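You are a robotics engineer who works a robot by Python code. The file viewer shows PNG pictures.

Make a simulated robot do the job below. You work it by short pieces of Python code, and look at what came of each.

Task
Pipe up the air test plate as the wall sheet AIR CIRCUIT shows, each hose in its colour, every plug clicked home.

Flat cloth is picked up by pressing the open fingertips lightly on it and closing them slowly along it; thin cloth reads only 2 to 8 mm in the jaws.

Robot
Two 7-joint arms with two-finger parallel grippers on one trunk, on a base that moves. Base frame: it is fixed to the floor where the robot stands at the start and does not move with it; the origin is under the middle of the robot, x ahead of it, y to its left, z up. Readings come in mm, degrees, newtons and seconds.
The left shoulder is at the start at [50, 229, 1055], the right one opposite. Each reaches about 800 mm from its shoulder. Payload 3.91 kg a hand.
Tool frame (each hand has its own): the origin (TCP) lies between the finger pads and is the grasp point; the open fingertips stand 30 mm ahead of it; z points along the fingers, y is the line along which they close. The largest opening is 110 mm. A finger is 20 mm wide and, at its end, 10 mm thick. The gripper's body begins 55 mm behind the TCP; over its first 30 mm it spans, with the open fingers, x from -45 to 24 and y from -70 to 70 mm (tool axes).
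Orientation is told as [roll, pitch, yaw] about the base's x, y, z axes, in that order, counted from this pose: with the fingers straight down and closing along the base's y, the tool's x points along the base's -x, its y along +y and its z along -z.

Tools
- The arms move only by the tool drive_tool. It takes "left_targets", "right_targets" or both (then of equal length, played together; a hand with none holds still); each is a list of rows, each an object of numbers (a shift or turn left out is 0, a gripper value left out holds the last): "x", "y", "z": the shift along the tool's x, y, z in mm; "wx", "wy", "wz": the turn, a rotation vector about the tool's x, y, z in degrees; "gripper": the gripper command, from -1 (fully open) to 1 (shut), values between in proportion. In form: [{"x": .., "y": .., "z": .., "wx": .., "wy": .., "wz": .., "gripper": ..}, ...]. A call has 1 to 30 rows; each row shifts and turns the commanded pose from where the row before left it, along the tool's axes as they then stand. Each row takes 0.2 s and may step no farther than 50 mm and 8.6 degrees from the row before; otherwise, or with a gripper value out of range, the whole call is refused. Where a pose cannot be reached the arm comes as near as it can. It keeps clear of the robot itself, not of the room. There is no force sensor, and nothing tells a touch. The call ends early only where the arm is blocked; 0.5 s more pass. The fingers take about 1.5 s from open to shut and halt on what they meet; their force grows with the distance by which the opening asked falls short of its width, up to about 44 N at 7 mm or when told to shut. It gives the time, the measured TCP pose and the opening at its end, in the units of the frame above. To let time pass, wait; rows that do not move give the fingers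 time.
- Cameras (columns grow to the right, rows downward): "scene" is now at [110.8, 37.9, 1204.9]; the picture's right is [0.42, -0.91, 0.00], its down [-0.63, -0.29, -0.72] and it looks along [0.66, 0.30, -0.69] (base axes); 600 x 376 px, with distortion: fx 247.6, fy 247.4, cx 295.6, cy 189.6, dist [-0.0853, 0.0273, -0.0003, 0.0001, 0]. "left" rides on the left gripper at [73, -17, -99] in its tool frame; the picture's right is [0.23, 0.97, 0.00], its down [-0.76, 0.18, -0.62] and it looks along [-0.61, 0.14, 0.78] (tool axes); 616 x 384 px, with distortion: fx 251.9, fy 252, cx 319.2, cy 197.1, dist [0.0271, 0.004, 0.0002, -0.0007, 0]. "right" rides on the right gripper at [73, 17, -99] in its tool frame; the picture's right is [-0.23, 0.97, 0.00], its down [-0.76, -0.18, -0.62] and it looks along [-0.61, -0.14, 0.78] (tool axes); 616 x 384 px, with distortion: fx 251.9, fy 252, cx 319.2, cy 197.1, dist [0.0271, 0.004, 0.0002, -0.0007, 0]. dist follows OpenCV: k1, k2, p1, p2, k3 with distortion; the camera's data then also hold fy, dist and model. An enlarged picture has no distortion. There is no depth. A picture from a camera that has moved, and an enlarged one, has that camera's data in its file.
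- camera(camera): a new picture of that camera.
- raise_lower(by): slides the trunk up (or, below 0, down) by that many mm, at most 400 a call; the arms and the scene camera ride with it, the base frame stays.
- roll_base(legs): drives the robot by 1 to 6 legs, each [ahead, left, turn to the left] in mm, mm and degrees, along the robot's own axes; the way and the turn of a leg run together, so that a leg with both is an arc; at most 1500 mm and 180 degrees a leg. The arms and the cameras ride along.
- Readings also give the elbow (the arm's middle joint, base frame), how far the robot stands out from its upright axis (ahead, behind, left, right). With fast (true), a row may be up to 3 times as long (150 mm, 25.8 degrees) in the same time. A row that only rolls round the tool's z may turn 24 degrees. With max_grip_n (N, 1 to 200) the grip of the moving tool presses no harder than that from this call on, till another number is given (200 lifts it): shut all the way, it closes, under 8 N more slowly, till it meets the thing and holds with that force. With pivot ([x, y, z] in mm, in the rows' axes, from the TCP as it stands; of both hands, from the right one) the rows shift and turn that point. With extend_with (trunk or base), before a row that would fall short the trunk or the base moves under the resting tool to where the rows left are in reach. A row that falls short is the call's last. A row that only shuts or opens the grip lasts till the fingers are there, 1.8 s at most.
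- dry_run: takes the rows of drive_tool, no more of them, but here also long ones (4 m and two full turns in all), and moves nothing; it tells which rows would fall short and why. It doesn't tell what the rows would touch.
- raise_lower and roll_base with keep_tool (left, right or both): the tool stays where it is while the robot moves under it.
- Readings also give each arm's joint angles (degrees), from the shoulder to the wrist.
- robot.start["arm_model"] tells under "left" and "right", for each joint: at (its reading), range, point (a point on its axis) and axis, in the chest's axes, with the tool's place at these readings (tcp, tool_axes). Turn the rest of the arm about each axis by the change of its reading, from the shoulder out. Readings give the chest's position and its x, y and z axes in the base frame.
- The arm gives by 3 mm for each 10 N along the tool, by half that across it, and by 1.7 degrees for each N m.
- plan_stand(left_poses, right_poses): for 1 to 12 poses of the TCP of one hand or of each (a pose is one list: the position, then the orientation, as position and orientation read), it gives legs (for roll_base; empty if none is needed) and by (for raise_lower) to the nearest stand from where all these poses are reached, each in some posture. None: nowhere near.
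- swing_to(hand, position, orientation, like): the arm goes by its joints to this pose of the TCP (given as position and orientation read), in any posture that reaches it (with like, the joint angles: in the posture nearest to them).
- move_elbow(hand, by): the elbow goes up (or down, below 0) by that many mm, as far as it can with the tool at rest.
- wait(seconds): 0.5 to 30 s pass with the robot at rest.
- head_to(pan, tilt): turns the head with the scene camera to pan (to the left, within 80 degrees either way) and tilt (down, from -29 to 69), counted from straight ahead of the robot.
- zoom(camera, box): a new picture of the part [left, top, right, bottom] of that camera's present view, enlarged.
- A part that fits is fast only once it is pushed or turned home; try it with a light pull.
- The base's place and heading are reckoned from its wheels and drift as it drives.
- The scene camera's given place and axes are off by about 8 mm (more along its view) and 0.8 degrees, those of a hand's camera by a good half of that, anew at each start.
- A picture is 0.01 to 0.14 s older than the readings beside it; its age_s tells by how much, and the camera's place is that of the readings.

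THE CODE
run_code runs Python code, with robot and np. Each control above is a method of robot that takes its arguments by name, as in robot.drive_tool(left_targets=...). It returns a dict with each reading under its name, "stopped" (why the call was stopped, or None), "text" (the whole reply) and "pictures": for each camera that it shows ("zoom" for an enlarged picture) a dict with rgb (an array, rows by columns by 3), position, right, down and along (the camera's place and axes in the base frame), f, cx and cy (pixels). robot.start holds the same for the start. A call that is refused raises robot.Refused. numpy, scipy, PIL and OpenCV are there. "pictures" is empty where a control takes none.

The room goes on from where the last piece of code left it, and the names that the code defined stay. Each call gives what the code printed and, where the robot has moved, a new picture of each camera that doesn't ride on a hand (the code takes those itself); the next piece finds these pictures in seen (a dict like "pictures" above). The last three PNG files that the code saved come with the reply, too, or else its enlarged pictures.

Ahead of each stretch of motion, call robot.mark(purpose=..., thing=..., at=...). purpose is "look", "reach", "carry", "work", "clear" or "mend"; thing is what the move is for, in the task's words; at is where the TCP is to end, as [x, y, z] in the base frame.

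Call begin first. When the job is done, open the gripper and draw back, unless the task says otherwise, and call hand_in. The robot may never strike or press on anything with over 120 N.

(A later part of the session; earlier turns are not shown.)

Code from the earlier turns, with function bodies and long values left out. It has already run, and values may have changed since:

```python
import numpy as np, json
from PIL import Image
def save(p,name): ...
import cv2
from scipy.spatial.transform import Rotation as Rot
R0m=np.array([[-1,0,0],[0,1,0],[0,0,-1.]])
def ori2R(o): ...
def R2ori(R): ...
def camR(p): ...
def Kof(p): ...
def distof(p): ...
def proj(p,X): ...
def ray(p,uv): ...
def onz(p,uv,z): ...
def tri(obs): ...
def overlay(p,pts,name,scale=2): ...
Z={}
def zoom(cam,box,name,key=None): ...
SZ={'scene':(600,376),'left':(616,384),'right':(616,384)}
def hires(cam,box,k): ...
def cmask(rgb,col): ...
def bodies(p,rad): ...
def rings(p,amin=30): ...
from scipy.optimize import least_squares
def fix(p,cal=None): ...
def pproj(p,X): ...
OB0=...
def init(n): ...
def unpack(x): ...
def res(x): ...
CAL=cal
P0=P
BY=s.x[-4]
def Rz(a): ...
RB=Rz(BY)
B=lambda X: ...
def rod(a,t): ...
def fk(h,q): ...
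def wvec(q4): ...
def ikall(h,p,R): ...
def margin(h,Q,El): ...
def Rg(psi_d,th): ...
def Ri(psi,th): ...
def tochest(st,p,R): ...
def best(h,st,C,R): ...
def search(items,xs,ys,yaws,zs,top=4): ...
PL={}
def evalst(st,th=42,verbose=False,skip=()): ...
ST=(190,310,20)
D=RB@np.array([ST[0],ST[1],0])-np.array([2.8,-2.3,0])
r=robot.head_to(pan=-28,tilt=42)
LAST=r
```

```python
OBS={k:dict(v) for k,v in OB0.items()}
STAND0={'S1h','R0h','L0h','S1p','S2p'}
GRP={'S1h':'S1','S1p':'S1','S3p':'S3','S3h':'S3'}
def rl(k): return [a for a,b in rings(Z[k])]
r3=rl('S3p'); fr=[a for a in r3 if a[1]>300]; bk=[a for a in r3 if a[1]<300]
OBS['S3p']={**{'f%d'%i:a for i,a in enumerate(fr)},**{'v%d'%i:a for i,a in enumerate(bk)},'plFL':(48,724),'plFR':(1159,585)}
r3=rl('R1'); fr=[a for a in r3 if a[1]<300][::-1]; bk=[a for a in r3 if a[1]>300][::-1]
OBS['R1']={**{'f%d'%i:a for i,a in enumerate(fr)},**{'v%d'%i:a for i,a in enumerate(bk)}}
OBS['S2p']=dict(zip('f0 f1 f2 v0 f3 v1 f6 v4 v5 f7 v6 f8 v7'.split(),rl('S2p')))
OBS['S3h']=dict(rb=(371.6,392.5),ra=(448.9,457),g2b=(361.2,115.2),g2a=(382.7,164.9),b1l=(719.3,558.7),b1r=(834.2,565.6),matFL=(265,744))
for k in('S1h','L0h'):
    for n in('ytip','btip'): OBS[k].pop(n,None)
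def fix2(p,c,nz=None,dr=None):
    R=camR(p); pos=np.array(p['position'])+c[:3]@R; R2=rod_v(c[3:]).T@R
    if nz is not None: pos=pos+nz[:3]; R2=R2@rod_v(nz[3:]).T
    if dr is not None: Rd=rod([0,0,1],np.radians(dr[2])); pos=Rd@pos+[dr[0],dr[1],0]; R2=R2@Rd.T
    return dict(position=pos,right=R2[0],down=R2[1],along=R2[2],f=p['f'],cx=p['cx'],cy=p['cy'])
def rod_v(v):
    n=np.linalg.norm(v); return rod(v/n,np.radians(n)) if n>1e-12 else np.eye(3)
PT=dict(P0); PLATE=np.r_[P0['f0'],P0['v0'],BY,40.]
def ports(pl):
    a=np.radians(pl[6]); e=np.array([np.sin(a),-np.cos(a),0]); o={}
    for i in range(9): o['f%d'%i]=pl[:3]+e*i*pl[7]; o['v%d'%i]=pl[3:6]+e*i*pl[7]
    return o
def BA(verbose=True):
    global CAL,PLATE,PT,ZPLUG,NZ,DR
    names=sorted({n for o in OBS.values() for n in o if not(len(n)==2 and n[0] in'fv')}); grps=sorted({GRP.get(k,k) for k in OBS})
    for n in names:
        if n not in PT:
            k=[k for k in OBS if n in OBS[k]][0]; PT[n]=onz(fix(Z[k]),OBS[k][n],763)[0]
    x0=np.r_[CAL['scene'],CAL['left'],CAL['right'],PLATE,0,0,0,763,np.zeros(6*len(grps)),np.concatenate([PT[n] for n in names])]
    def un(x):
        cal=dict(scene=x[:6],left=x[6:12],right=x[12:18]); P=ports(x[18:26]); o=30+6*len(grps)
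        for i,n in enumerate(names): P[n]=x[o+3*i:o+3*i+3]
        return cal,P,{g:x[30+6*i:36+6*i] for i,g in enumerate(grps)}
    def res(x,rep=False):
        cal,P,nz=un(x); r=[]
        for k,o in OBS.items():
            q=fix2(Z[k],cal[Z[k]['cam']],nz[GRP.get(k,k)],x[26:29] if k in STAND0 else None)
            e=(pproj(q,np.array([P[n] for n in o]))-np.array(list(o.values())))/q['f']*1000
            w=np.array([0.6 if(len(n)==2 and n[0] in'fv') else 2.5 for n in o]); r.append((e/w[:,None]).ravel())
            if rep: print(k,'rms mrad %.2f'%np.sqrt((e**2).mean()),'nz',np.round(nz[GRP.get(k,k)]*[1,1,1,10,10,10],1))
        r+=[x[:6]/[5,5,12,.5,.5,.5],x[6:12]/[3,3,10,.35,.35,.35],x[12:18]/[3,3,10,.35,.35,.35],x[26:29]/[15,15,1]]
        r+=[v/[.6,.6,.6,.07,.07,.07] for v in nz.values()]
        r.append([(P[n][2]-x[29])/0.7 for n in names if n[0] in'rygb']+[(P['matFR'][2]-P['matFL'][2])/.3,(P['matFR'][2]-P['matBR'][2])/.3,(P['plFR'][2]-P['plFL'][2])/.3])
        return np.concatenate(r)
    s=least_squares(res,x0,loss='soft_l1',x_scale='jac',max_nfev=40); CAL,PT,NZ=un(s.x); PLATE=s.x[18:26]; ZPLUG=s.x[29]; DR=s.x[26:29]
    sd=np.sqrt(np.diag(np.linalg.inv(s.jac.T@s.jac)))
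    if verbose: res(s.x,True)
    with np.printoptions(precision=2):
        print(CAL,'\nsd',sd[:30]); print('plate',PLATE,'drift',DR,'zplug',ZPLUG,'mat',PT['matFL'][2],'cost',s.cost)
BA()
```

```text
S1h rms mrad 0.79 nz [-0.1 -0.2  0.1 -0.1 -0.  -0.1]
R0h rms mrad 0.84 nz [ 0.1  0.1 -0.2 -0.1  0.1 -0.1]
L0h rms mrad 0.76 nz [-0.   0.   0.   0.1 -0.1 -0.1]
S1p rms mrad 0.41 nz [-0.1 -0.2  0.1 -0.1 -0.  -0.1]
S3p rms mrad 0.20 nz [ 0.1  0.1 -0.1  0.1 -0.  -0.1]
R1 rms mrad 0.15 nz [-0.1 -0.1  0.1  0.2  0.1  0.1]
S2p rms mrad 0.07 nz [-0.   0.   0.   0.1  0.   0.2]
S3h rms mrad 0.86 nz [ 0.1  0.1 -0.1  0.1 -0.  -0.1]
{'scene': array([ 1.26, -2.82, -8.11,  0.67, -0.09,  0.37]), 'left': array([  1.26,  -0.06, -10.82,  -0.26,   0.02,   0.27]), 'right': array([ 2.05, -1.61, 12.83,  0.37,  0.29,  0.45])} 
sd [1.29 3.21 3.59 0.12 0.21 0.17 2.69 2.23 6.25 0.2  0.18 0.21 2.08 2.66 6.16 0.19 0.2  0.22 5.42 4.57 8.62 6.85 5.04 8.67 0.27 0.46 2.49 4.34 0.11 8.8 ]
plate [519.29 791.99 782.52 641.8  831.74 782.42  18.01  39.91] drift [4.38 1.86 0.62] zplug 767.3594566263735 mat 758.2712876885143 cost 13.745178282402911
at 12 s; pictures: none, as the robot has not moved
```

```python
from scipy.interpolate import PchipInterpolator
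BY=18.0; RB=Rz(BY)
W=lambda X: np.array(X,float)@RB.T
def Rpf(psi,phi,roll=0): return Rz(psi+BY)@rod([0,-1,0],np.radians(phi))@rod([1,0,0],np.radians(roll))@R0m
def pf(R):
    M=RB.T@R@R0m.T; e=Rot.from_matrix(M).as_euler('ZYX',degrees=True); return e[0],-e[1],e[2]
def meas(h,r=None):
    r=r or LAST; return np.array(r[h+'_position']),ori2R(r[h+'_orientation'])
GH={'right':np.array([-4.8,0,24.8]),'left':np.array([0,0,20.])}
CMD={h:meas(h) for h in GH}; GRIP={'left':-1.,'right':-1.}
def gcmd(gap): return float(np.clip(1-2*gap/110.,-1,1))
def key_now(h,G=None):
    p,R=CMD[h]; G=GH[h] if G is None else G; return np.r_[B(p+R@G),pf(R)]
def dense(h,keys,start=None,G=None):
    G=GH[h] if G is None else G
    k0=key_now(h,G) if start is None else np.array(start,float)
    K=[k0]+[np.r_[k,0][:6] for k in keys]; K=np.array(K,float)
    K[0,3]+=360*np.round((K[1,3]-K[0,3])/360) if abs(K[1,3]-K[0,3])>270 else 0
    seg=np.maximum(np.linalg.norm(np.diff(K[:,:3],axis=0),axis=1)/45,np.linalg.norm(np.diff(K[:,3:],axis=0),axis=1)/8)+0.3
    t=np.r_[0,np.cumsum(seg)]; f=PchipInterpolator(t,K); KK=f(np.linspace(0,t[-1],400))
    Rs=np.array([Rpf(*k[3:]) for k in KK]); ps=W(KK[:,:3])-Rs@G
    return ps,Rs
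def cost_of(ps,Rs,v,w):
    dp=np.linalg.norm(np.diff(ps,axis=0),axis=1); dr=np.degrees(Rot.from_matrix(Rs[:-1].transpose(0,2,1)@Rs[1:]).magnitude())
    return np.r_[0,np.cumsum(np.maximum(dp/v,dr/w)+1e-9)]
def ease(n,a=1.5):
    w=np.minimum(1,np.minimum(np.arange(n)+1,n-np.arange(n))/(a+1)); return np.cumsum(w)/w.sum(),w.sum()
def plan(left=None,right=None,gl=None,gr=None,v=45,w=8.0,start=None,nmin=1,G=None):
    D={};C={}
    for h,k in(('left',left),('right',right)):
        if k is not None:
            D[h]=dense(h,k,None if start is None else start.get(h),G); C[h]=cost_of(*D[h],v,w)
    need=max(c[-1] for c in C.values()); n=nmin
    while ease(n)[1]<need*1.02: n+=1
    u=ease(n)[0]; out={};poses={}
    for h in D:
        ps,Rs=D[h]; p,R=ps[0],Rs[0]; rows=[];poses[h]=[]
        g={'left':gl,'right':gr}[h]
        for i,ui in enumerate(u):
            s_=np.interp(ui*C[h][-1],C[h],np.arange(len(ps))); j=min(int(s_),len(ps)-2); a=s_-j
            p2=ps[j]*(1-a)+ps[j+1]*a; R2=Rs[j]@Rot.from_rotvec(a*Rot.from_matrix(Rs[j].T@Rs[j+1]).as_rotvec()).as_matrix()
            d=R.T@(p2-p); wv=Rot.from_matrix(R.T@R2).as_rotvec(degrees=True)
            row=dict(zip(('x','y','z','wx','wy','wz'),map(float,np.r_[d,wv])))
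            if g is not None:
                gg,at=g if isinstance(g,tuple) else (g,0)
                if ui>=at: row['gripper']=gcmd(gg)
            rows.append(row); p,R=p2,R2; poses[h].append((p,R))
        out[h+'_targets']=rows
    return out,poses
def chest(r=None):
    r=r or LAST; return np.array(r['chest position']),np.array(r['chest axes']).T
def dp_check(h,poses,q0=None,dz=0,show=True):
    c,Rc=chest(); c=c+[0,0,dz]; q0=np.array(LAST[h+'_joint angles']) if q0 is None else q0
    prevQ=np.array([q0]); prevV=np.array([99.]); back=[];Qs=[];Es=[]
    for i,(p,R) in enumerate(poses):
        o=ikall(h,(p-c)@Rc,Rc.T@R)
        if o is None: print(h,'unreachable at',i); return None
        m=margin(h,*o)+max(0,12-4*i); dq=np.abs(o[0][:,None]-prevQ[None]).max(2)
        val=np.where(dq<25,np.minimum(prevV[None],m[:,None])-dq*0.002,-999); back.append(val.argmax(1)); prevV=val.max(1); prevQ=o[0]; Qs.append(o[0]);Es.append(o[1])
    j=prevV.argmax(); mv=prevV[j]; path=[]
    for i in range(len(poses)-1,-1,-1): path.append((Qs[i][j],B(Rc@Es[i][j]+c))); j=back[i][j]
    path=path[::-1]
    if show:
        print(h,'margin',round(mv,1))
        for i in sorted(set(list(range(0,len(path),5))+[len(path)-1])): print('  ',i,path[i][0].round(),path[i][1].round())
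    return mv,path
def dry(rows):
    n=len(next(iter(rows.values())))
    if n>30:  # merge pairs of rows
        m=int(np.ceil(n/30)); rr={}
        for k,v in rows.items():
            o=[]
            for i in range(0,n,m):
                p=np.zeros(3);R=np.eye(3)
                for r in v[i:i+m]: p=p+R@[r['x'],r['y'],r['z']]; R=R@Rot.from_rotvec([r['wx'],r['wy'],r['wz']],degrees=True).as_matrix()
                o.append(dict(zip(('x','y','z','wx','wy','wz'),map(float,np.r_[p,Rot.from_matrix(R).as_rotvec(degrees=True)]))))
            rr[k]=o
        rows=rr
    return n,robot.dry_run(**rows)['text']
print(key_now('right'),key_now('left'))
for n in('ra','rb','f0','f8','v0','v8'): print(n,B(PT[n]))
ra=B(PT['ra'])
rows,poses=plan(right=[[*(ra+[0,0,90]),-64,-42],[*ra,-64,-42],[*(ra+[-20,70,90]),-64,-42],[640,170,1080,0,0],[640,260,1060,60,48]])
print(dry(rows)); dp_check('right',poses['right'])
rows,poses=plan(left=[[560,480,900,-25,45],[640,320,830,-25,45],[735,585,850,-10,45]])
print(dry(rows)); o=dp_check('left',poses['left'])
```

```text
[ 672.6  447.2 1066.6   20.     0.1    0.1] [394.9 727.7 983.7  20.   -0.1  -0. ]
ra [640.6 106.1 767.8]
rb [677.  124.9 767.6]
f0 [738.6 592.8 782.5]
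f8 [738.7 273.5 782.5]
v0 [867.4 592.7 782.4]
v8 [867.5 273.4 782.4]
(40, 'every row is in reach')
right margin 5.4
   0 [ 120.   13.  -95.   67.  -63.  103. -122.] [ 580.  159. 1206.]
   5 [ 126.   37. -108.   83.  -45.  101.  -97.] [ 570.   27. 1201.]
   10 [ 63.  69. -39. 100. -58. 109. -69.] [ 520. -110. 1013.]
   15 [  2.  53.   9.  98. -82. 104. -84.] [ 422. -110.  874.]
   20 [ 51.  69. -30. 107. -61. 104. -64.] [ 507. -116.  994.]
   25 [ 138.   59. -113.   99.  -49.  107.  -97.] [ 515.  -82. 1179.]
   30 [ 140.   61. -103.  110.  -64.  106. -121.] [ 505.  -92. 1179.]
   35 [ 102.   70.  -58.  126.  -80.   97. -142.] [ 520. -111. 1091.]
   39 [  79.   77.  -43.  132.  -81.   72. -162.] [ 493. -135. 1054.]
(22, 'every row is in reach')
left margin 2.8
   0 [ 105.   74.  -78.  124.  107. -108.   50.] [ 147.  856. 1087.]
   5 [  50.   48.  -22.  139.   76. -112.   38.] [244. 817. 931.]
   10 [ 48.  26. -52. 131.  41. -88.  33.] [321. 736. 872.]
   15 [ 49.   5. -62. 102.  26. -78.  32.] [379. 638. 861.]
   20 [ 50.  21. -45.  96.  37. -73.  18.] [341. 719. 876.]
   21 [ 50.  22. -43.  95.  38. -73.  17.] [338. 725. 878.]
at 12 s; pictures: scene
```

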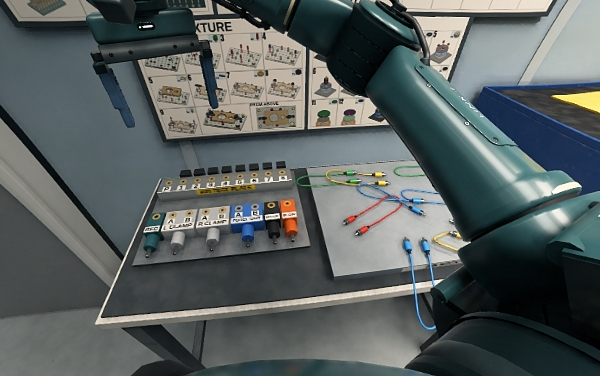

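```python
OFF=np.array([3,8,4.])
def fam(h,key,dz,sign):
    c,Rc=chest(); c=c+[0,0,dz]; R=Rpf(*key[3:]); p=W(key[:3])-R@GH[h]; o=ikall(h,(p-c)@Rc,Rc.T@R)
    if o is None: return -99,None
    m=np.minimum(margin(h,*o),(o[1][:,2]+c[2]-860)/3); m=np.where(np.sign(o[0][:,5])==sign,m,-99); i=m.argmax(); return round(m[i]),o[0][i].round().astype(int)
for dz in(0,60):
    print('dz',dz)
    for n in('ra','y2a','y1l','b3a','b2a','y3a','g2a','g1a','b1r'):
        k=[*(PL[n][0]+OFF),PL[n][1]+180,-42]; print(n,fam('right',k,dz,-1),fam('right',k,dz,1))
    for k in([867,593,802,65,48],[867,273,802,65,48],[660,260,1060,60,48],[700,180,1080,60,10],[700,330,1060,60,48]): print(k,fam('right',k,dz,-1),fam('right',k,dz,1))
    for k in([738,593,802,-10,45],[738,273,802,-25,45],[640,320,830,-25,45],[700,230,830,-35,45],[560,480,900,-25,45],[620,620,900,-10,45]): print('L',k,fam('left',k,dz,-1))
```

```text
dz 0
ra (20, array([ 102,    0,  127,   98, -104,  -94,   -6])) (20, array([  0,  64,   0,  98, -74,  92, -86]))
y2a (29, array([ 141,   54,  118,   90, -122,  -68,   22])) (18, array([ 152,   58,  116,   90,   49,   62, -154]))
y1l (27, array([143,  49, 107, 117, -71, -60,  21])) (26, array([ 105,   38,  115,  117,  123,   88, -146]))
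b3a (19, array([  93,   -4,  119,   77, -145,  -72,  -69])) (20, array([ 96,  -3, 123,  77,  30,  70, 113]))
b2a (26, array([  92,    3,  115,   88, -136,  -39, -112])) (28, array([ 95,   5, 118,  88,  37,  37,  73]))
y3a (20, array([  96,   47, -127,   69,   80,  -95,  -37])) (20, array([  96,   47, -127,   69, -100,   95,  143]))
g2a (21, array([  95,   37, -125,   67,   80,  -94,  -39])) (21, array([  95,   37, -125,   67, -100,   94,  141]))
g1a (34, array([  80,   17,  103,   49, -127,  -51, -117])) (34, array([ 84,  18, 111,  49,  41,  48,  67]))
b1r (-5, array([142,  45, 138, 149, -18, -65, -11])) (-5, array([142,  45, 138, 149, 162,  65, 169]))
[867, 593, 802, 65, 48] (16, array([ 65,  -6, -30,  31,  48, -51, -32])) (16, array([  65,   -6,  -30,   31, -132,   51,  148]))
[867, 273, 802, 65, 48] (31, array([ 56,  53, -58,  78,  96, -47, -37])) (31, array([  93,   54, -116,   78,  -43,   27,  127]))
[660, 260, 1060, 60, 48] (16, array([ 54,  56, -10, 128,  87, -94,  16])) (8, array([  56,   60,  -14,  128,  -91,   90, -164]))
[700, 180, 1080, 60, 10] (21, array([ 149,   56, -124,   96,  122,  -94,   -6])) (2, array([ 161,   49, -145,   96,  -48,   85,  168]))
[700, 330, 1060, 60, 48] (26, array([ 70,  50, -34, 118,  80, -86,  18])) (12, array([  93,   62,  -64,  118,  -90,   69, -160]))
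L [738, 593, 802, -10, 45] (48, array([ 83,  34, -99,  91,  52, -40,  46]))
L [738, 273, 802, -25, 45] (16, array([ 74,  -7, -91,  75,  42, -53,  50]))
L [640, 320, 830, -25, 45] (31, array([ 75,   8, -91, 107,  37, -66,  61]))
L [700, 230, 830, -35, 45] (15, array([ 77,  -8, -90,  81,  47, -54,  44]))
L [560, 480, 900, -25, 45] (9, array([ 50,  34, -51, 135,  47, -85,  34]))
L [620, 620, 900, -10, 45] (23, array([ 55,  49, -50, 121,  53, -73,  31]))
dz 60
ra (26, array([  0,  59,  -5,  93, 101, -89,  87])) (26, array([  0,  59,  -5,  93, -79,  89, -93]))
y2a (26, array([-40,  44,  53,  85,  98, -82,  98])) (26, array([-40,  44,  53,  85, -82,  82, -82]))
y1l (27, array([133,  58, 119, 111, -65, -60,  15])) (21, array([  83,   35,  126,  111,  138,   94, -140]))
b3a (21, array([  86,   -2,  122,   71, -143,  -70,  -65])) (21, array([ 86,  -2, 122,  71,  37,  70, 115]))
b2a (27, array([  82,    4,  116,   82, -130,  -39, -109])) (27, array([ 82,   4, 116,  82,  50,  39,  71]))
y3a (25, array([  86,   44, -122,   62,   77,  -90,  -37])) (25, array([  86,   44, -122,   62, -103,   90,  143]))
g2a (24, array([  86,   34, -123,   60,   77,  -90,  -38])) (24, array([  86,   34, -123,   60, -103,   90,  142]))
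g1a (25, array([  75,   21,  111,   40, -136,  -48, -106])) (25, array([ 78,  23, 119,  40,  32,  46,  77]))
b1r (4, array([ 86,  -3, 142, 140,  -7, -87,  52])) (1, array([137,  66, 146, 140, 163,  67, 152]))
[867, 593, 802, 65, 48] (-99, None) (-99, None)
[867, 273, 802, 65, 48] (37, array([ 47,  48, -51,  72,  93, -46, -43])) (35, array([ 47,  48, -51,  72, -87,  46, 137]))
[660, 260, 1060, 60, 48] (11, array([  36,   44,    2,  133,   76, -100,   10])) (6, array([  49,   75,  -25,  133,  -91,   68, -166]))
[700, 180, 1080, 60, 10] (22, array([ 137,   63, -116,  104,  114,  -91,   -2])) (0, array([ 159,   52, -147,  104,  -53,   77,  170]))
[700, 330, 1060, 60, 48] (21, array([ 51,  43, -21, 123,  69, -90,  13])) (14, array([ 119,   66, -106,  123,  -91,   47, -158]))
L [738, 593, 802, -10, 45] (53, array([ 72,  32, -94,  86,  45, -38,  45]))
L [738, 273, 802, -25, 45] (15, array([ 63,  -8, -88,  70,  33, -51,  46]))
L [640, 320, 830, -25, 45] (32, array([ 62,   9, -89, 103,  27, -65,  56]))
L [700, 230, 830, -35, 45] (15, array([ 68,  -8, -92,  77,  40, -50,  43]))
L [560, 480, 900, -25, 45] (11, array([ 33,  30, -46, 133,  36, -82,  23]))
L [620, 620, 900, -10, 45] (24, array([ 38,  43, -40, 120,  43, -72,  24]))
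at 12 s; pictures: none, as the robot has not moved
```

```python
_m0=margin
def margin(h,Q,El): return np.minimum(_m0(h,Q,El),60-Q[:,2])
for dz in(0,40):
    print('dz',dz)
    for n in('ra','y2a','y2b','y1l','b3a','b3b','b2a','y3a','g2a','g1a','b1r'):
        k=[*(PL[n][0]+OFF),PL[n][1]+180,-42]; print(n,fam('right',k,dz,-1))
print(fam('right',[*(ra+[0,0,140]),-64,-42],0,-1))
def showswing(h,q0,q1):
    c,Rc=chest()
    for t in np.linspace(0,1,11):
        p,R,ax,pt=fk(h,q0+(q1-q0)*t); print(round(t,1),'tip',B(c+Rc@(p+30*R[:,2])),'wrist',B(c+Rc@pt[5]),'elbow',B(c+Rc@pt[3]))
q1=fam('right',[*(ra+[0,0,140]),-64,-42],0,-1)[1]
showswing('right',np.array(LAST['right_joint angles']),q1)
```

```text
dz 0
ra (20, array([  0,  64,   0,  98, 106, -92,  94]))
y2a (-1, array([-55,  50,  61,  90, 109, -78, 103]))
y2b (-3, array([-63,  45,  63, 100, 111, -73, 104]))
y1l (-6, array([-68,  30,  66, 117,  76, -47, 166]))
b3a (13, array([ 102,   62, -133,   77,   99, -102,   -7]))
b3b (16, array([ 103,   66, -131,   93,   72,  -97,  -30]))
b2a (7, array([  12,   78,  -23,   88,   48, -108,  -49]))
y3a (20, array([  96,   47, -127,   69,   80,  -95,  -37]))
g2a (21, array([  95,   37, -125,   67,   80,  -94,  -39]))
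g1a (24, array([ 49,  59, -40,  49,  25, -91, -84]))
b1r (-5, array([ -49,   20,   39,  149,   21,  -72, -148]))
dz 40
ra (24, array([  0,  61,  -3,  95, 103, -90,  90]))
y2a (7, array([-59,  53,  53,  87, 115, -70,  96]))
y2b (4, array([-59,  44,  56,  97, 108, -71, 101]))
y1l (1, array([-64,  29,  59, 114,  73, -43, 164]))
b3a (16, array([  92,   60, -127,   73,   97,  -99,   -7]))
b3b (20, array([  92,   65, -124,   89,   69,  -94,  -29]))
b2a (10, array([  12,   75,  -26,   84,   45, -104,  -48]))
y3a (23, array([  89,   45, -124,   64,   78,  -92,  -37]))
g2a (23, array([  89,   35, -124,   62,   78,  -91,  -38]))
g1a (29, array([ 45,  54, -33,  44,  19, -86, -85]))
b1r (1, array([ -44,    9,   36,  143,   17,  -66, -159]))
(13, array([  13,   72,    5,  102,  119, -102,  108]))
0.0 tip [ 666.9  445.  1061.1] wrist [ 667.1  445.2 1281.1] elbow [ 599.4  182.6 1151.2]
0.1 tip [ 622.8  507.  1071.5] wrist [ 709.2  401.7 1244.2] elbow [ 616.1  152.7 1103.8]
0.2 tip [ 621.9  526.1 1149. ] wrist [ 744.2  351.6 1203.7] elbow [ 621.9  119.4 1057. ]
0.3 tip [ 690.3  489.5 1231. ] wrist [ 769.6  296.1 1162.1] elbow [ 617.3   83.4 1014. ]
0.4 tip [ 802.4  409.1 1258.7] wrist [ 783.9  237.1 1122.6] elbow [603.4  45.6 977.3]
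0.5 tip [ 906.7  313.7 1213. ] wrist [ 786.9  177.3 1088.8] elbow [581.9   7.2 949.4]
0.6 tip [ 960.8  232.9 1116.2] wrist [ 779.6  119.7 1063.8] elbow [555.2 -30.6 931.8]
0.7 tip [ 948.2  182.  1010. ] wrist [ 764.4   68.  1049.9] elbow [525.9 -66.2 925.3]
0.8 tip [875.9 157.5 930.6] wrist [ 744.3   25.6 1047.6] elbow [497.  -98.3 930. ]
0.9 tip [764.  141.7 896.8] wrist [ 722.8   -4.6 1055.9] elbow [ 471.  -125.6  944.8]
1.0 tip [639.4 113.8 909.4] wrist [ 702.7  -20.3 1071.8] elbow [ 450.5 -146.8  968.1]
at 12 s; pictures: none, as the robot has not moved
```

```python
def swingstat(h,q0,q1):
    c,Rc=chest(); T=[];P_=[]
    for t in np.linspace(0,1,21):
        p,R,ax,pt=fk(h,q0+(q1-q0)*t); T.append([B(c+Rc@(p+R@v)) for v in([0,60,30],[0,-60,30],[100,0,-110])]); P_.append(B(c+Rc@p))
    T=np.array(T);P_=np.array(P_); a=P_[-1]-P_[0]; tt=np.clip((P_-P_[0])@a/(a@a),0,1); dev=np.linalg.norm(P_-P_[0]-tt[:,None]*a,axis=1).max()
    return T[...,0].max().round(),T[...,2].min().round(),dev.round()
q0=np.array(LAST['right_joint angles']); c,Rc=chest(); out=[]
for pos in([640,106,910],[620,150,930],[600,200,950],[620,250,950],[640,300,930],[600,350,950]):
  for psi,phi in((-64,-42),(-40,-30),(-20,-15),(20,0),(50,20),(60,45),(80,60)):
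    R=Rpf(psi,phi); p=W(pos)-R@GH['right']; o=ikall('right',(p-c)@Rc,Rc.T@R)
    if o is None: continue
    m=margin('right',*o)
    for i in np.where((o[0][:,5]<0)&(m>3))[0][::2]:
        out.append((swingstat('right',q0,o[0][i]),pos,psi,phi,o[0][i].round(),round(m[i])))
out.sort(key=lambda a:a[0][2])
for o in out[:8]: print(o)
for ps in(-64,-40,-20,20):
    for o in [o for o in out if o[2]==ps][:3]: print(o)
```

```text
((np.float64(740.0), np.float64(923.0), np.float64(118.0)), [640, 300, 930], 60, 45, array([ 130.,   72., -128.,  138.,   76.,  -41.,   32.]), 6)
((np.float64(748.0), np.float64(923.0), np.float64(129.0)), [640, 300, 930], 60, 45, array([ 98.,  76., -93., 138.,  75., -51.,  29.]), 6)
((np.float64(732.0), np.float64(927.0), np.float64(129.0)), [600, 350, 950], 80, 60, array([ 122.,   73., -126.,  137.,   91.,  -20.,    3.]), 7)
((np.float64(741.0), np.float64(927.0), np.float64(132.0)), [600, 350, 950], 80, 60, array([ 89.,  76., -90., 137.,  88., -30.,   2.]), 7)
((np.float64(757.0), np.float64(927.0), np.float64(133.0)), [600, 350, 950], 80, 60, array([ 56.,  73., -54., 137.,  85., -39.,   1.]), 7)
((np.float64(806.0), np.float64(907.0), np.float64(135.0)), [640, 300, 930], 80, 60, array([ 44.,  81., -46., 129., 106., -36., -25.]), 4)
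((np.float64(762.0), np.float64(923.0), np.float64(137.0)), [640, 300, 930], 60, 45, array([ 64.,  73., -57., 138.,  73., -60.,  26.]), 6)
((np.float64(766.0), np.float64(927.0), np.float64(138.0)), [600, 350, 950], 80, 60, array([ 38.,  66., -33., 137.,  83., -49.,  -0.]), 7)
((np.float64(865.0), np.float64(910.0), np.float64(166.0)), [640, 300, 930], -64, -42, array([ 133.,   55., -139.,  107.,  152.,  -56.,  103.]), 8)
((np.float64(871.0), np.float64(913.0), np.float64(168.0)), [640, 300, 930], -64, -42, array([ 122.,   60., -123.,  107.,  142.,  -60.,  112.]), 22)
((np.float64(877.0), np.float64(915.0), np.float64(174.0)), [640, 300, 930], -64, -42, array([ 106.,   63., -103.,  107.,  133.,  -66.,  118.]), 22)
((np.float64(875.0), np.float64(930.0), np.float64(183.0)), [620, 250, 950], -40, -30, array([ 142.,   50., -144.,  105.,  150.,  -73.,   87.]), 3)
((np.float64(871.0), np.float64(909.0), np.float64(187.0)), [640, 300, 930], -40, -30, array([ 133.,   41., -140.,   98.,  153.,  -69.,   86.]), 7)
((np.float64(877.0), np.float64(911.0), np.float64(188.0)), [640, 300, 930], -40, -30, array([ 126.,   46., -128.,   98.,  144.,  -73.,   93.]), 19)
((np.float64(851.0), np.float64(943.0), np.float64(188.0)), [600, 200, 950], -20, -15, array([ 149.,   54., -142.,  116.,  133.,  -80.,   81.]), 5)
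((np.float64(855.0), np.float64(942.0), np.float64(196.0)), [600, 200, 950], -20, -15, array([ 138.,   60., -127.,  116.,  127.,  -87.,   86.]), 20)
((np.float64(844.0), np.float64(941.0), np.float64(199.0)), [620, 250, 950], -20, -15, array([ 144.,   42., -142.,  109.,  139.,  -75.,   79.]), 5)
((np.float64(847.0), np.float64(925.0), np.float64(172.0)), [620, 150, 930], 20, 0, array([ 152.,   66., -142.,  125.,  111.,  -84.,   47.]), 5)
((np.float64(853.0), np.float64(925.0), np.float64(188.0)), [620, 150, 930], 20, 0, array([ 133.,   72., -120.,  125.,  107.,  -93.,   50.]), 13)
((np.float64(804.0), np.float64(945.0), np.float64(194.0)), [600, 200, 950], 20, 0, array([ 152.,   55., -140.,  125.,  120.,  -78.,   53.]), 7)
at 12 s; pictures: none, as the robot has not moved
```

```python
S3=seen['scene']; S3['cam']='scene'
p=fix2(Z['S1w'],CAL['scene'],None,DR)
pp=dict(p); 
Z['S3w']=hires('scene',[260,80,360,140],6); save(Z['S3w'],'a.png')
print([ (k,Z['S3w'][k]) for k in('f','cx','cy')])
```

```text
[('f', 1485.6), ('cx', np.float64(217.4488751408859)), ('cy', np.float64(672.1852942853687))]
at 12 s; pictures: a.png
```

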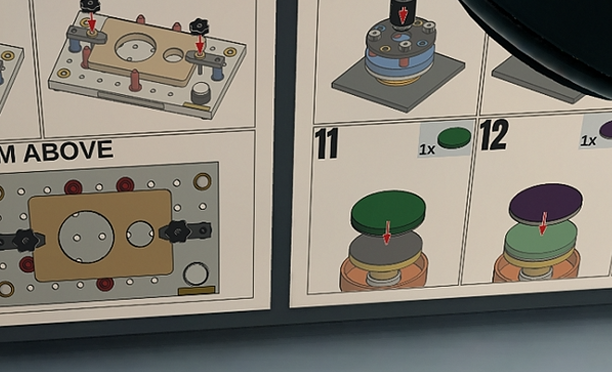

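```python
q3=fix2(Z['S3w'],CAL['scene'])
xs=[]
for a_,b_ in(((405,448),(290,307)),((452,404),(388,212)),((530,408),(545,202))):
    X,e=tri([(p,a_),(q3,b_)]); print(B(X),e); xs.append(B(X)[0])
def sync(r):
    global LAST; LAST=r
    if r['stopped']: print('STOPPED',r['stopped'])
def report():
    for h in('left','right'):
        p,R=meas(h); print(h,'G',B(p+R@GH[h]),'pf',np.array(pf(R)),'dev',B(p-CMD[h][0]),'gap',LAST[h+'_finger_gap'],'q',np.round(LAST[h+'_joint angles']).astype(int),'el',B(LAST[h+'_elbow']).round())
    print('t',LAST['t'],'chest',B(LAST['chest position']))
if min(xs)>925:
    R=Rpf(-64,-42); p_=W([640,300,930])-R@GH['right']
    robot.mark(purpose='reach',thing='red hose plug',at=list(map(float,p_)))
    r=robot.swing_to(hand='right',position=list(map(float,p_)),orientation=list(map(float,R2ori(R))),like=[122,60,-123,107,142,-60,112]); sync(r); CMD['right']=(p_,R); report()
    Z['R2']=hires('right',[0,0,616,300],2.2); save(Z['R2'],'a.png')
```

```text
[980.1 180.1 853. ] [0.9 0.9]
[986.2 130.6 898.5] [0.2 0.2]
[983.2  51.1 899.2] [0.5 0.5]
left G [394.9 727.7 983.8] pf [20.  -0.1 -0. ] dev [0.  0.  0.1] gap 110.0 q [  87   72  -58  122  106 -115   53] el [ 160.  856. 1062.]
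right G [640.3 301.5 930.3] pf [-63.7 -42.1  -0. ] dev [0.3 1.4 0.3] gap 110.3 q [ 117   61 -117  107  140  -62  114] el [ 542.  -80. 1124.]
t 17.7 chest [ 185.9  314.9 1055.8]
at 18 s; pictures: scene, a.png
```

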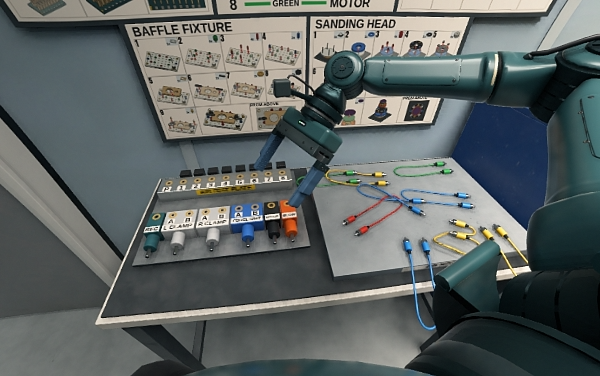

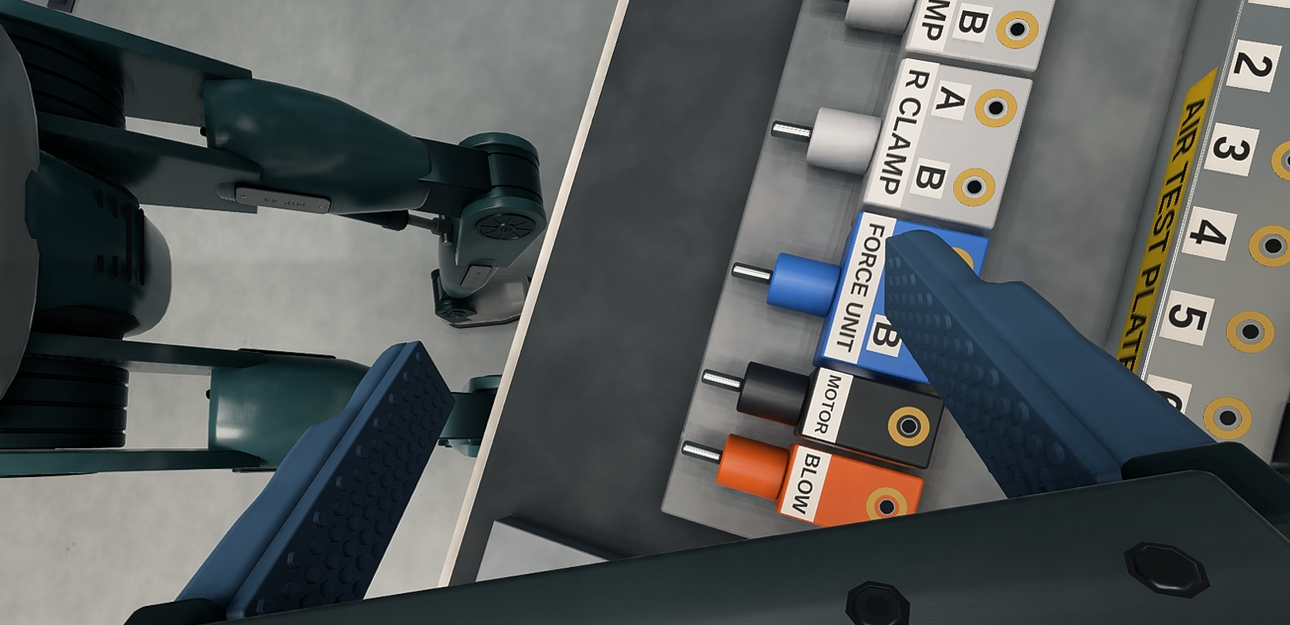

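```python
from scipy.ndimage import map_coordinates, gaussian_filter1d
def fx(p): return fix2(p,CAL[p['cam']])
def ponz(q,uv,z):
    uv=np.atleast_2d(np.array(uv,float)); d=np.c_[(uv-[q['cx'],q['cy']])/q['f'],np.ones(len(uv))]@np.array([q['right'],q['down'],q['along']])
    return q['position']+d*((z-q['position'][2])/d[:,2])[:,None]
def samp(img,uv): return np.stack([map_coordinates(img[...,c],[uv[:,1],uv[:,0]],order=1,cval=np.nan) for c in range(img.shape[2])],-1)
RR=9.0
def findring(p,X,search=9,q=None):
    q=q or fx(p)
    if (X-q['position'])@q['along']<20: return None
    if 'lab' not in p: p['lab']=cv2.cvtColor(p['rgb'].astype(np.float32)/255,cv2.COLOR_RGB2Lab); p['ym']=cmask(p['rgb'],'yellow').astype(np.float32)[...,None]
    g=np.arange(-search-11,search+11.01,0.5); gx,gy=np.meshgrid(g,g); uv=pproj(q,np.c_[gx.ravel(),gy.ravel(),0*gx.ravel()]+X)
    m=np.nan_to_num(samp(p['ym'],uv)).reshape(gx.shape).astype(np.float32)
    t=np.arange(-11,11.01,.5); rr=np.hypot(*np.meshgrid(t,t)); T=np.where((rr>5.8)&(rr<8.6),1,np.where((rr<4.2)|((rr>9.6)&(rr<11)),-1,0)).astype(np.float32)
    cc=cv2.matchTemplate(m,T,cv2.TM_CCORR)/(T>0).sum(); j,i=np.unravel_index(cc.argmax(),cc.shape)
    if cc.max()<0.4: return None
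    c=X+[i*.5-search,j*.5-search,0]; ang=np.radians(np.arange(0,360,5)); U=np.c_[np.cos(ang),np.sin(ang),0*ang]; rs=np.arange(6.8,11.2,0.1)
    for it in range(2):
        uv=pproj(q,(c+U[:,None]*rs[None,:,None]).reshape(-1,3)); L=samp(p['lab'],uv).reshape(len(ang),len(rs),3); ok=np.nan_to_num(samp(p['ym'],uv)).reshape(len(ang),len(rs))[:,:6].mean(1)>0.8
        ok&=np.isfinite(L).all((1,2)); 
        if ok.sum()<30: return None
        d=np.linalg.norm((L-L[:,:5].mean(1,keepdims=True))*[.7,1,1],axis=2)[ok]; full=d[:,-8:].mean(1); k=(d>full[:,None]/2).argmax(1).clip(1)
        ii=np.arange(len(k)); fr=(full/2-d[ii,k-1])/(d[ii,k]-d[ii,k-1]+1e-9); r=rs[k-1]+0.1*fr.clip(0,1); Uo=U[ok]; good=full>12
        if good.sum()<30: return None
        f=least_squares(lambda x:np.r_[(r-x[2]-Uo[:,:2]@x[:2])[good],(x[2]-RR)*0.5],[0,0,RR],loss='cauchy',f_scale=0.15); c=c+[f.x[0],f.x[1],0]
    n=(np.abs(f.fun)<0.3).sum()
    if n<34: return None
    return pproj(q,c)[0],c,f.x[2],n
def addrings(k,verbose=True,search=9):
    o=OBS.setdefault(k,{}); q=fix2(Z[k],CAL[Z[k]['cam']],None,DR if k in STAND0 else None)
    for n,X in ports(PLATE).items():
        r=findring(Z[k],X,search,q)
        if r is not None:
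            o[n]=r[0]
            if verbose: print(k,n,B(r[1]-X)[:2],'r %.2f'%r[2],r[3])
    if not o: OBS.pop(k)
addrings('R2')
for k in('S3p','R1','S2p','S1p','L0h'): addrings(k,False)
BA()
```

```text
R2 f2 [-1.5  1.9] r 9.38 73
R2 f3 [-1.5  2.1] r 9.41 73
R2 f4 [-1.4  2.2] r 9.39 73
R2 v4 [-1.6  2.2] r 9.41 51
R2 v5 [-1.5  2.3] r 9.42 73
R2 v6 [-1.4  2.3] r 9.45 73
R2 f7 [-1.2  2.3] r 9.51 73
R2 f8 [-1.2  2.2] r 9.40 49
S1h rms mrad 0.75 nz [-0.1 -0.3  0.1 -0.1  0.  -0.1]
R0h rms mrad 0.83 nz [ 0.1  0.1 -0.2 -0.2  0.1 -0.1]
L0h rms mrad 0.75 nz [-0.   0.1  0.   0.1 -0.1 -0. ]
S1p rms mrad 0.38 nz [-0.1 -0.3  0.1 -0.1  0.  -0.1]
S3p rms mrad 0.18 nz [ 0.1  0.2 -0.   0.1 -0.  -0.1]
R1 rms mrad 0.10 nz [-0.1  0.  -0.   0.4  0.1  0.1]
S2p rms mrad 0.05 nz [0.  0.1 0.  0.1 0.1 0.2]
S3h rms mrad 0.88 nz [ 0.1  0.2 -0.   0.1 -0.  -0.1]
R2 rms mrad 0.08 nz [ 0.  -0.2  0.2  0.1  0.1  0. ]
{'scene': array([ 1.08, -3.86, -9.15,  0.69, -0.19,  0.29]), 'left': array([  1.78,   0.26, -12.46,  -0.29,   0.11,   0.18]), 'right': array([ 2.66,  0.22, 11.42,  0.48,  0.38,  0.35])} 
sd [1.18 2.02 2.03 0.1  0.13 0.11 1.92 1.81 2.62 0.17 0.14 0.15 1.86 1.26 2.58 0.13 0.11 0.15 0.99 2.66 3.58 1.4  3.02 3.58 0.17 0.18 1.63 2.05 0.1  3.88]
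plate [518.56 793.12 784.17 640.91 833.09 784.17  18.14  39.92] drift [5.54 1.47 0.65] zplug 768.9372876513252 mat 759.6404661932777 cost 14.526765989448915
at 18 s; pictures: none, as the robot has not moved
```

```python
RR=9.4
def zc(cam,X,k=6):
    """zoom centred on world point X"""
    c=robot.camera(camera=cam)['pictures'][cam]; c['cam']=cam; u,v=proj(fix(c),X)[0]; Wd,H=SZ[cam]; w,h=Wd/k,H/k
    l=min(max(u-w/2,0),Wd-w); t=min(max(v-h/2,0),H-h)
    p=robot.zoom(camera=cam,box=[int(round(l)),int(round(t)),int(round(l+w)),int(round(t+h))])['pictures']['zoom']; p['cam']=cam; return p
def draw(p,pts=(),lines=(),gamma=1.0,q=None):
    q=q or fx(p); im=(255*(p['rgb']/255.)**gamma).astype(np.uint8).copy()
    for X in pts:
        u,v=pproj(q,X)[0]; cv2.circle(im,(int(round(u*8)),int(round(v*8))),20,(255,0,255),1,cv2.LINE_AA,3)
    for Ls in lines: cv2.polylines(im,[np.round(pproj(q,np.array(Ls))*8).astype(np.int32)],False,(255,0,255),1,cv2.LINE_AA,3)
    return im
def mosaic(ims,name,cols=2):
    h=max(i.shape[0] for i in ims); w=max(i.shape[1] for i in ims); rows=(len(ims)+cols-1)//cols; M=np.zeros((h*rows,w*cols,3),np.uint8)
    for n,i in enumerate(ims): M[n//cols*h:n//cols*h+i.shape[0],n%cols*w:n%cols*w+i.shape[1]]=i
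    Image.fromarray(M).save(name)
ims=[]
for h in('right','left'):
    p_,R=meas(h); g=LAST[h+'_finger_gap']/2
    for s_ in(-1,1):
        z=zc(h,p_+R@[0,s_*g,24]); Z['fing%s%d'%(h,s_)]=z
        ims.append(draw(z,lines=[[p_+R@v for v in([-10,s_*g,0],[-10,s_*g,30],[10,s_*g,30],[10,s_*g,0])]],gamma=0.55))
mosaic(ims,'a.png')
p_,R=meas('right'); ims=[]
for s_ in(-1,1):
    z=zc('scene',p_+R@[0,s_*55,15]); ims.append(draw(z,lines=[[p_+R@v for v in([-10,s_*y,0],[-10,s_*y,30],[10,s_*y,30],[10,s_*y,0])] for y in(55,65)],gamma=.7))
mosaic(ims,'b.png')
```

```text
at 18 s; pictures: a.png, b.png
```

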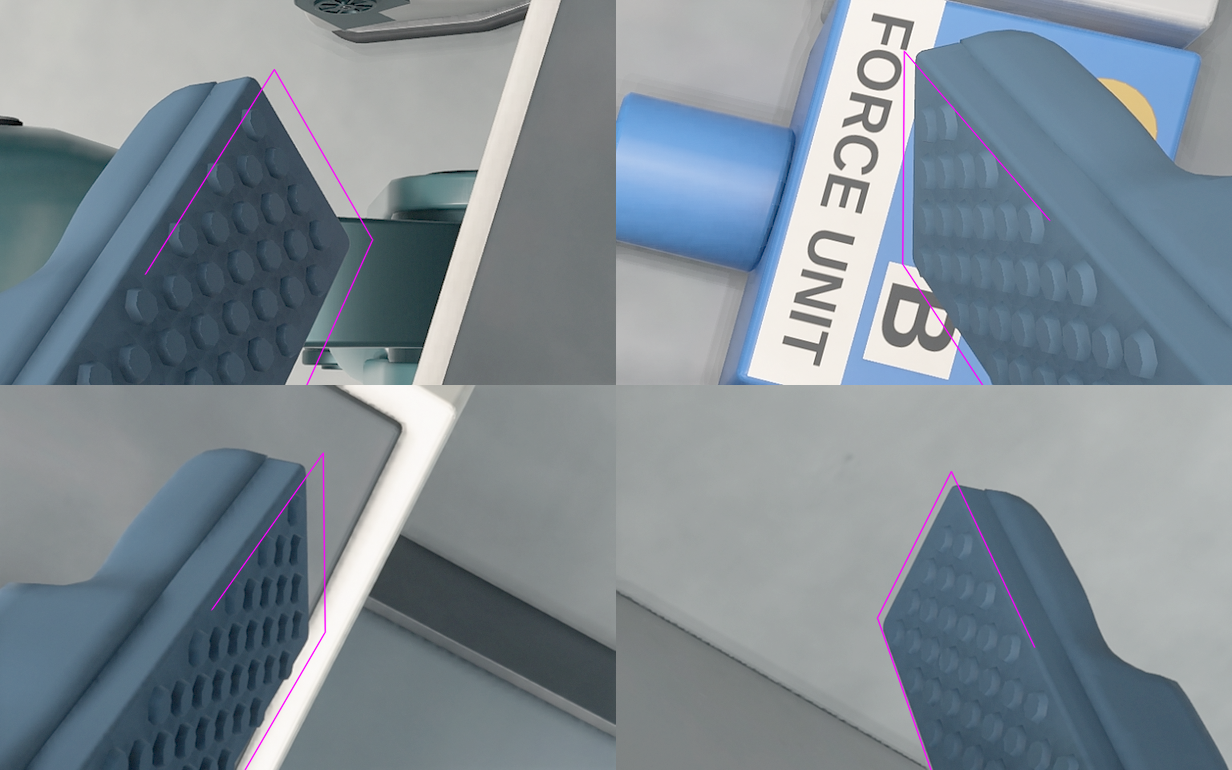

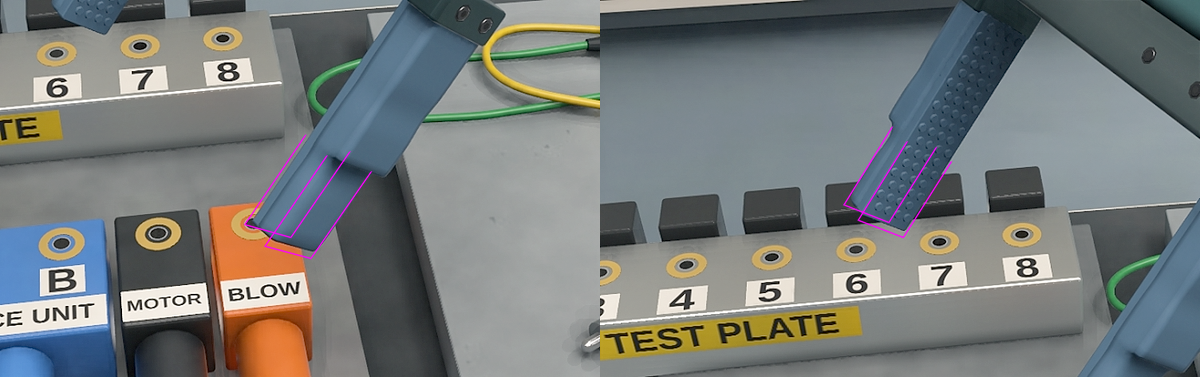

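```python
ANC=[]
def anchor(p,h,s_,sx,uv,sig): ANC.append((p,meas(h),s_*LAST[h+'_finger_gap']/2,sx,np.array(uv,float),sig))
for h,s_,a_,b_ in(('right',-1,(252,76),(350,243)),('right',1,(299,55),(297,260)),('left',-1,(305,79),(308,255)),('left',1,(339,100),(266,239))):
    anchor(Z['fing%s%d'%(h,s_)],h,s_,1,a_,2.0); anchor(Z['fing%s%d'%(h,s_)],h,s_,-1,b_,2.0)
anchor(z,'right',1,-1,(305,231),2.5); anchor(z,'right',1,1,(266,215),2.5)
FING=np.array([29.5,10,0.])
def BA(verbose=True):
    global CAL,PLATE,PT,ZPLUG,NZ,DR,FING
    names=sorted({n for o in OBS.values() for n in o if not(len(n)==2 and n[0] in'fv')}); grps=sorted({GRP.get(k,k) for k in OBS})
    for n in names:
        if n not in PT:
            k=[k for k in OBS if n in OBS[k]][0]; PT[n]=ponz(fx(Z[k]),OBS[k][n],768)[0]
    x0=np.r_[CAL['scene'],CAL['left'],CAL['right'],PLATE,DR,ZPLUG,np.concatenate([NZ.get(g,np.zeros(6)) for g in grps]),np.concatenate([PT[n] for n in names]),FING]
    def un(x):
        cal=dict(scene=x[:6],left=x[6:12],right=x[12:18]); P=ports(x[18:26]); o=30+6*len(grps)
        for i,n in enumerate(names): P[n]=x[o+3*i:o+3*i+3]
        return cal,P,{g:x[30+6*i:36+6*i] for i,g in enumerate(grps)}
    CR={k:camR(Z[k]) for k in OBS}; CA=[camR(a[0]) for a in ANC]
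    def fix3(p,R,c,nz=None,dr=None):
        pos=p['position']+c[:3]@R; R2=rod_v(c[3:]).T@R
        if nz is not None: pos=pos+nz[:3]; R2=R2@rod_v(nz[3:]).T
        if dr is not None: Rd=rod([0,0,1],np.radians(dr[2])); pos=Rd@pos+[dr[0],dr[1],0]; R2=R2@Rd.T
        return dict(position=pos,right=R2[0],down=R2[1],along=R2[2],f=p['f'],cx=p['cx'],cy=p['cy'])
    def res(x,rep=False):
        cal,P,nz=un(x); r=[]
        for k,o in OBS.items():
            q=fix3(Z[k],CR[k],cal[Z[k]['cam']],nz[GRP.get(k,k)],x[26:29] if k in STAND0 else None)
            e=(pproj(q,np.array([P[n] for n in o]))-np.array(list(o.values())))/q['f']*1000
            w=np.array([0.5 if(len(n)==2 and n[0] in'fv') else 3 for n in o]); r.append((e/w[:,None]).ravel())
            if rep: print(k,'rms mrad %.2f'%np.sqrt((e**2).mean()),'nz',np.round(nz[GRP.get(k,k)]*[1,1,1,10,10,10],1))
        for (p,(tp,tR),y,sx,uv,sig),R in zip(ANC,CA):
            e=(pproj(fix3(p,R,cal[p['cam']]),tp+tR@[sx*x[-2],y+np.sign(y)*x[-1],x[-3]])[0]-uv)/p['f']*1000; r.append(e/sig)
            if rep: print(e,end=' ')
        r+=[x[:6]/[5,5,12,.5,.5,.5],x[6:12]/[3,3,10,.35,.35,.35],x[12:18]/[3,3,10,.35,.35,.35],x[26:29]/[15,15,1],(x[-3:]-[30,10,0])/[.7,.3,.4],[(x[25]-40)/.2]]
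        r+=[v/[.6,.6,.6,.07,.07,.07] for v in nz.values()]
        r.append([(P[n][2]-x[29])/0.7 for n in names if n[0] in'rygb']+[(P['matFR'][2]-P['matFL'][2])/.3,(P['matFR'][2]-P['matBR'][2])/.3,(P['plFR'][2]-P['plFL'][2])/.3])
        return np.concatenate(r)
    s=least_squares(res,x0,loss='soft_l1',x_scale='jac',max_nfev=25); CAL,PT,NZ=un(s.x); PLATE=s.x[18:26]; ZPLUG=s.x[29]; DR=s.x[26:29]; FING=s.x[-3:]
    sd=np.sqrt(np.diag(np.linalg.inv(s.jac.T@s.jac)))
    if verbose: res(s.x,True)
    with np.printoptions(precision=2):
        print('\n',CAL,'\nsd',sd[:30]); print('plate',PLATE,'v0',B(PT['v0']),'f0',B(PT['f0']),'drift',DR,'zplug %.2f mat %.2f'%(ZPLUG,PT['matFL'][2]),'fing',FING,'cost %.1f'%s.cost)
BA()
ra=B(PT['ra']); print(ra)
rows,poses=plan(right=[[640,170,890,-64,-42],[*(ra+[0,0,55]),-64,-42]],left=[[500,640,960,0,25],[600,560,900,-20,45]],gr=34,gl=44)
print(dry(rows)); dp_check('right',poses['right']); o=dp_check('left',poses['left'])
```

```text
S1h rms mrad 0.77 nz [-0.1 -0.5  0.  -0.2  0.  -0.2]
R0h rms mrad 0.82 nz [-0.   0.1 -0.2 -0.2  0.3 -0.1]
L0h rms mrad 0.79 nz [ 0.   0.3 -0.1  0.  -0.1  0.2]
S1p rms mrad 0.36 nz [-0.1 -0.5  0.  -0.2  0.  -0.2]
S3p rms mrad 0.18 nz [ 0.1  0.1 -0.1 -0.1  0.  -0.1]
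R1 rms mrad 0.09 nz [-0.5 -0.1  0.2  0.6  0.2 -0. ]
S2p rms mrad 0.06 nz [0.1 0.1 0.  0.1 0.  0. ]
S3h rms mrad 0.93 nz [ 0.1  0.1 -0.1 -0.1  0.  -0.1]
R2 rms mrad 0.07 nz [ 0.3 -0.   0.2  0.1  0.1  0.1]
[0.6 0.5] [0.3 0. ] [-0.4 -1.3] [-0.8  1.1] [-0.1 -0.1] [ 0.  -1.7] [-0.3  0.1] [0.2 1.8] [-0.6 -0.1] [-3.6 -0.6] 
 {'scene': array([ 0.46, -2.83, -8.07,  0.69, -0.23,  0.28]), 'left': array([  2.19,  -0.69, -11.04,  -0.27,   0.14,   0.19]), 'right': array([ 3.21, -0.05, 13.4 ,  0.51,  0.41,  0.31])} 
sd [0.91 1.12 1.17 0.09 0.09 0.08 0.37 0.64 1.28 0.14 0.11 0.1  0.28 0.55 1.12 0.11 0.09 0.09 0.78 0.87 1.37 0.97 0.99 1.43 0.1  0.1  1.33 1.22 0.09 1.76]
plate [518.65 794.32 782.06 641.11 834.4  782.04  18.17  39.96] v0 [867.58 595.44 782.04] f0 [738.72 595.17 782.06] drift [5.84 1.16 0.66] zplug 766.45 mat 757.15 fing [29.55  9.62  0.51] cost 18.0
[642.3 107.6 766.8]
(10, 'every row is in reach')
right margin 12.5
   0 [ 98.  66. -93. 107. 130. -70. 120.] [ 541.  -91. 1075.]
   5 [ 27.  72. -16. 106. 118. -92. 112.] [ 470. -137.  973.]
   9 [  3.  69.   2. 100. 112. -95.  98.] [ 434. -146.  944.]
left margin 12.4
   0 [ 105.   73.  -78.  123.  107. -108.   51.] [ 151.  856. 1088.]
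   5 [ 96.  61. -78. 131.  82. -81.  48.] [ 219.  850. 1077.]
   9 [ 82.  53. -82. 126.  60. -57.  40.] [ 263.  837. 1029.]
at 18 s; pictures: scene
```

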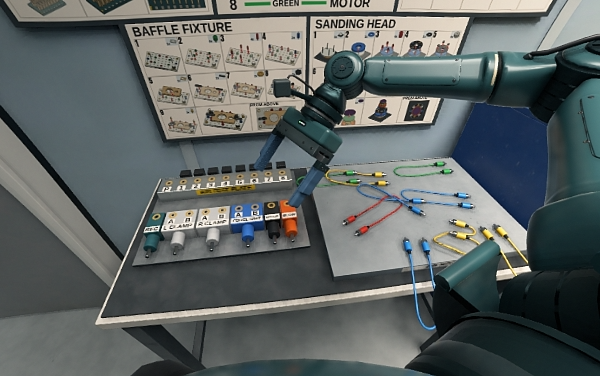

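```python
def run(rows,poses,purpose,thing,**kw):
    n=len(next(iter(rows.values()))); h0=list(poses)[-1]
    robot.mark(purpose=purpose,thing=thing,at=[float(v) for v in poses[h0][-1][0]])
    i=0; nch=int(np.ceil(n/30)); step=int(np.ceil(n/nch))
    while i<n:
        r=robot.drive_tool(**{k:v[i:i+step] for k,v in rows.items()},**kw); sync(r); i+=step
        if r['stopped']:
            for h in poses: CMD[h]=meas(h)
            print(r['text']); return False
        for h in poses: CMD[h]=poses[h][min(i,n)-1]
    return True
ok=run(rows,poses,'reach','red hose plug'); print(LAST['pictures'].keys()); report()
z=zc('right',PT['ra'],3); Z['R3']=z
Z['L3']=hires('left',[0,0,616,300],2.2); save(Z['L3'],'b.png')
save(z,'a.png')
```

```text
dict_keys([])
left G [600.9 560.4 897.2] pf [-20.   44.9   0. ] dev [ 0.9  0.3 -2.7] gap 44.5 q [ 68  50 -67 126  58 -64  34] el [264. 828. 982.]
right G [644.3 106.7 822.9] pf [-63.8 -42.2   0.1] dev [ 2.  -0.9  1.1] gap 34.5 q [ 107   87 -121  100  132  -76   86] el [ 449. -160. 1056.]
t 20.2 chest [ 186.   314.8 1055.1]
at 20 s; pictures: scene, b.png, a.png
```

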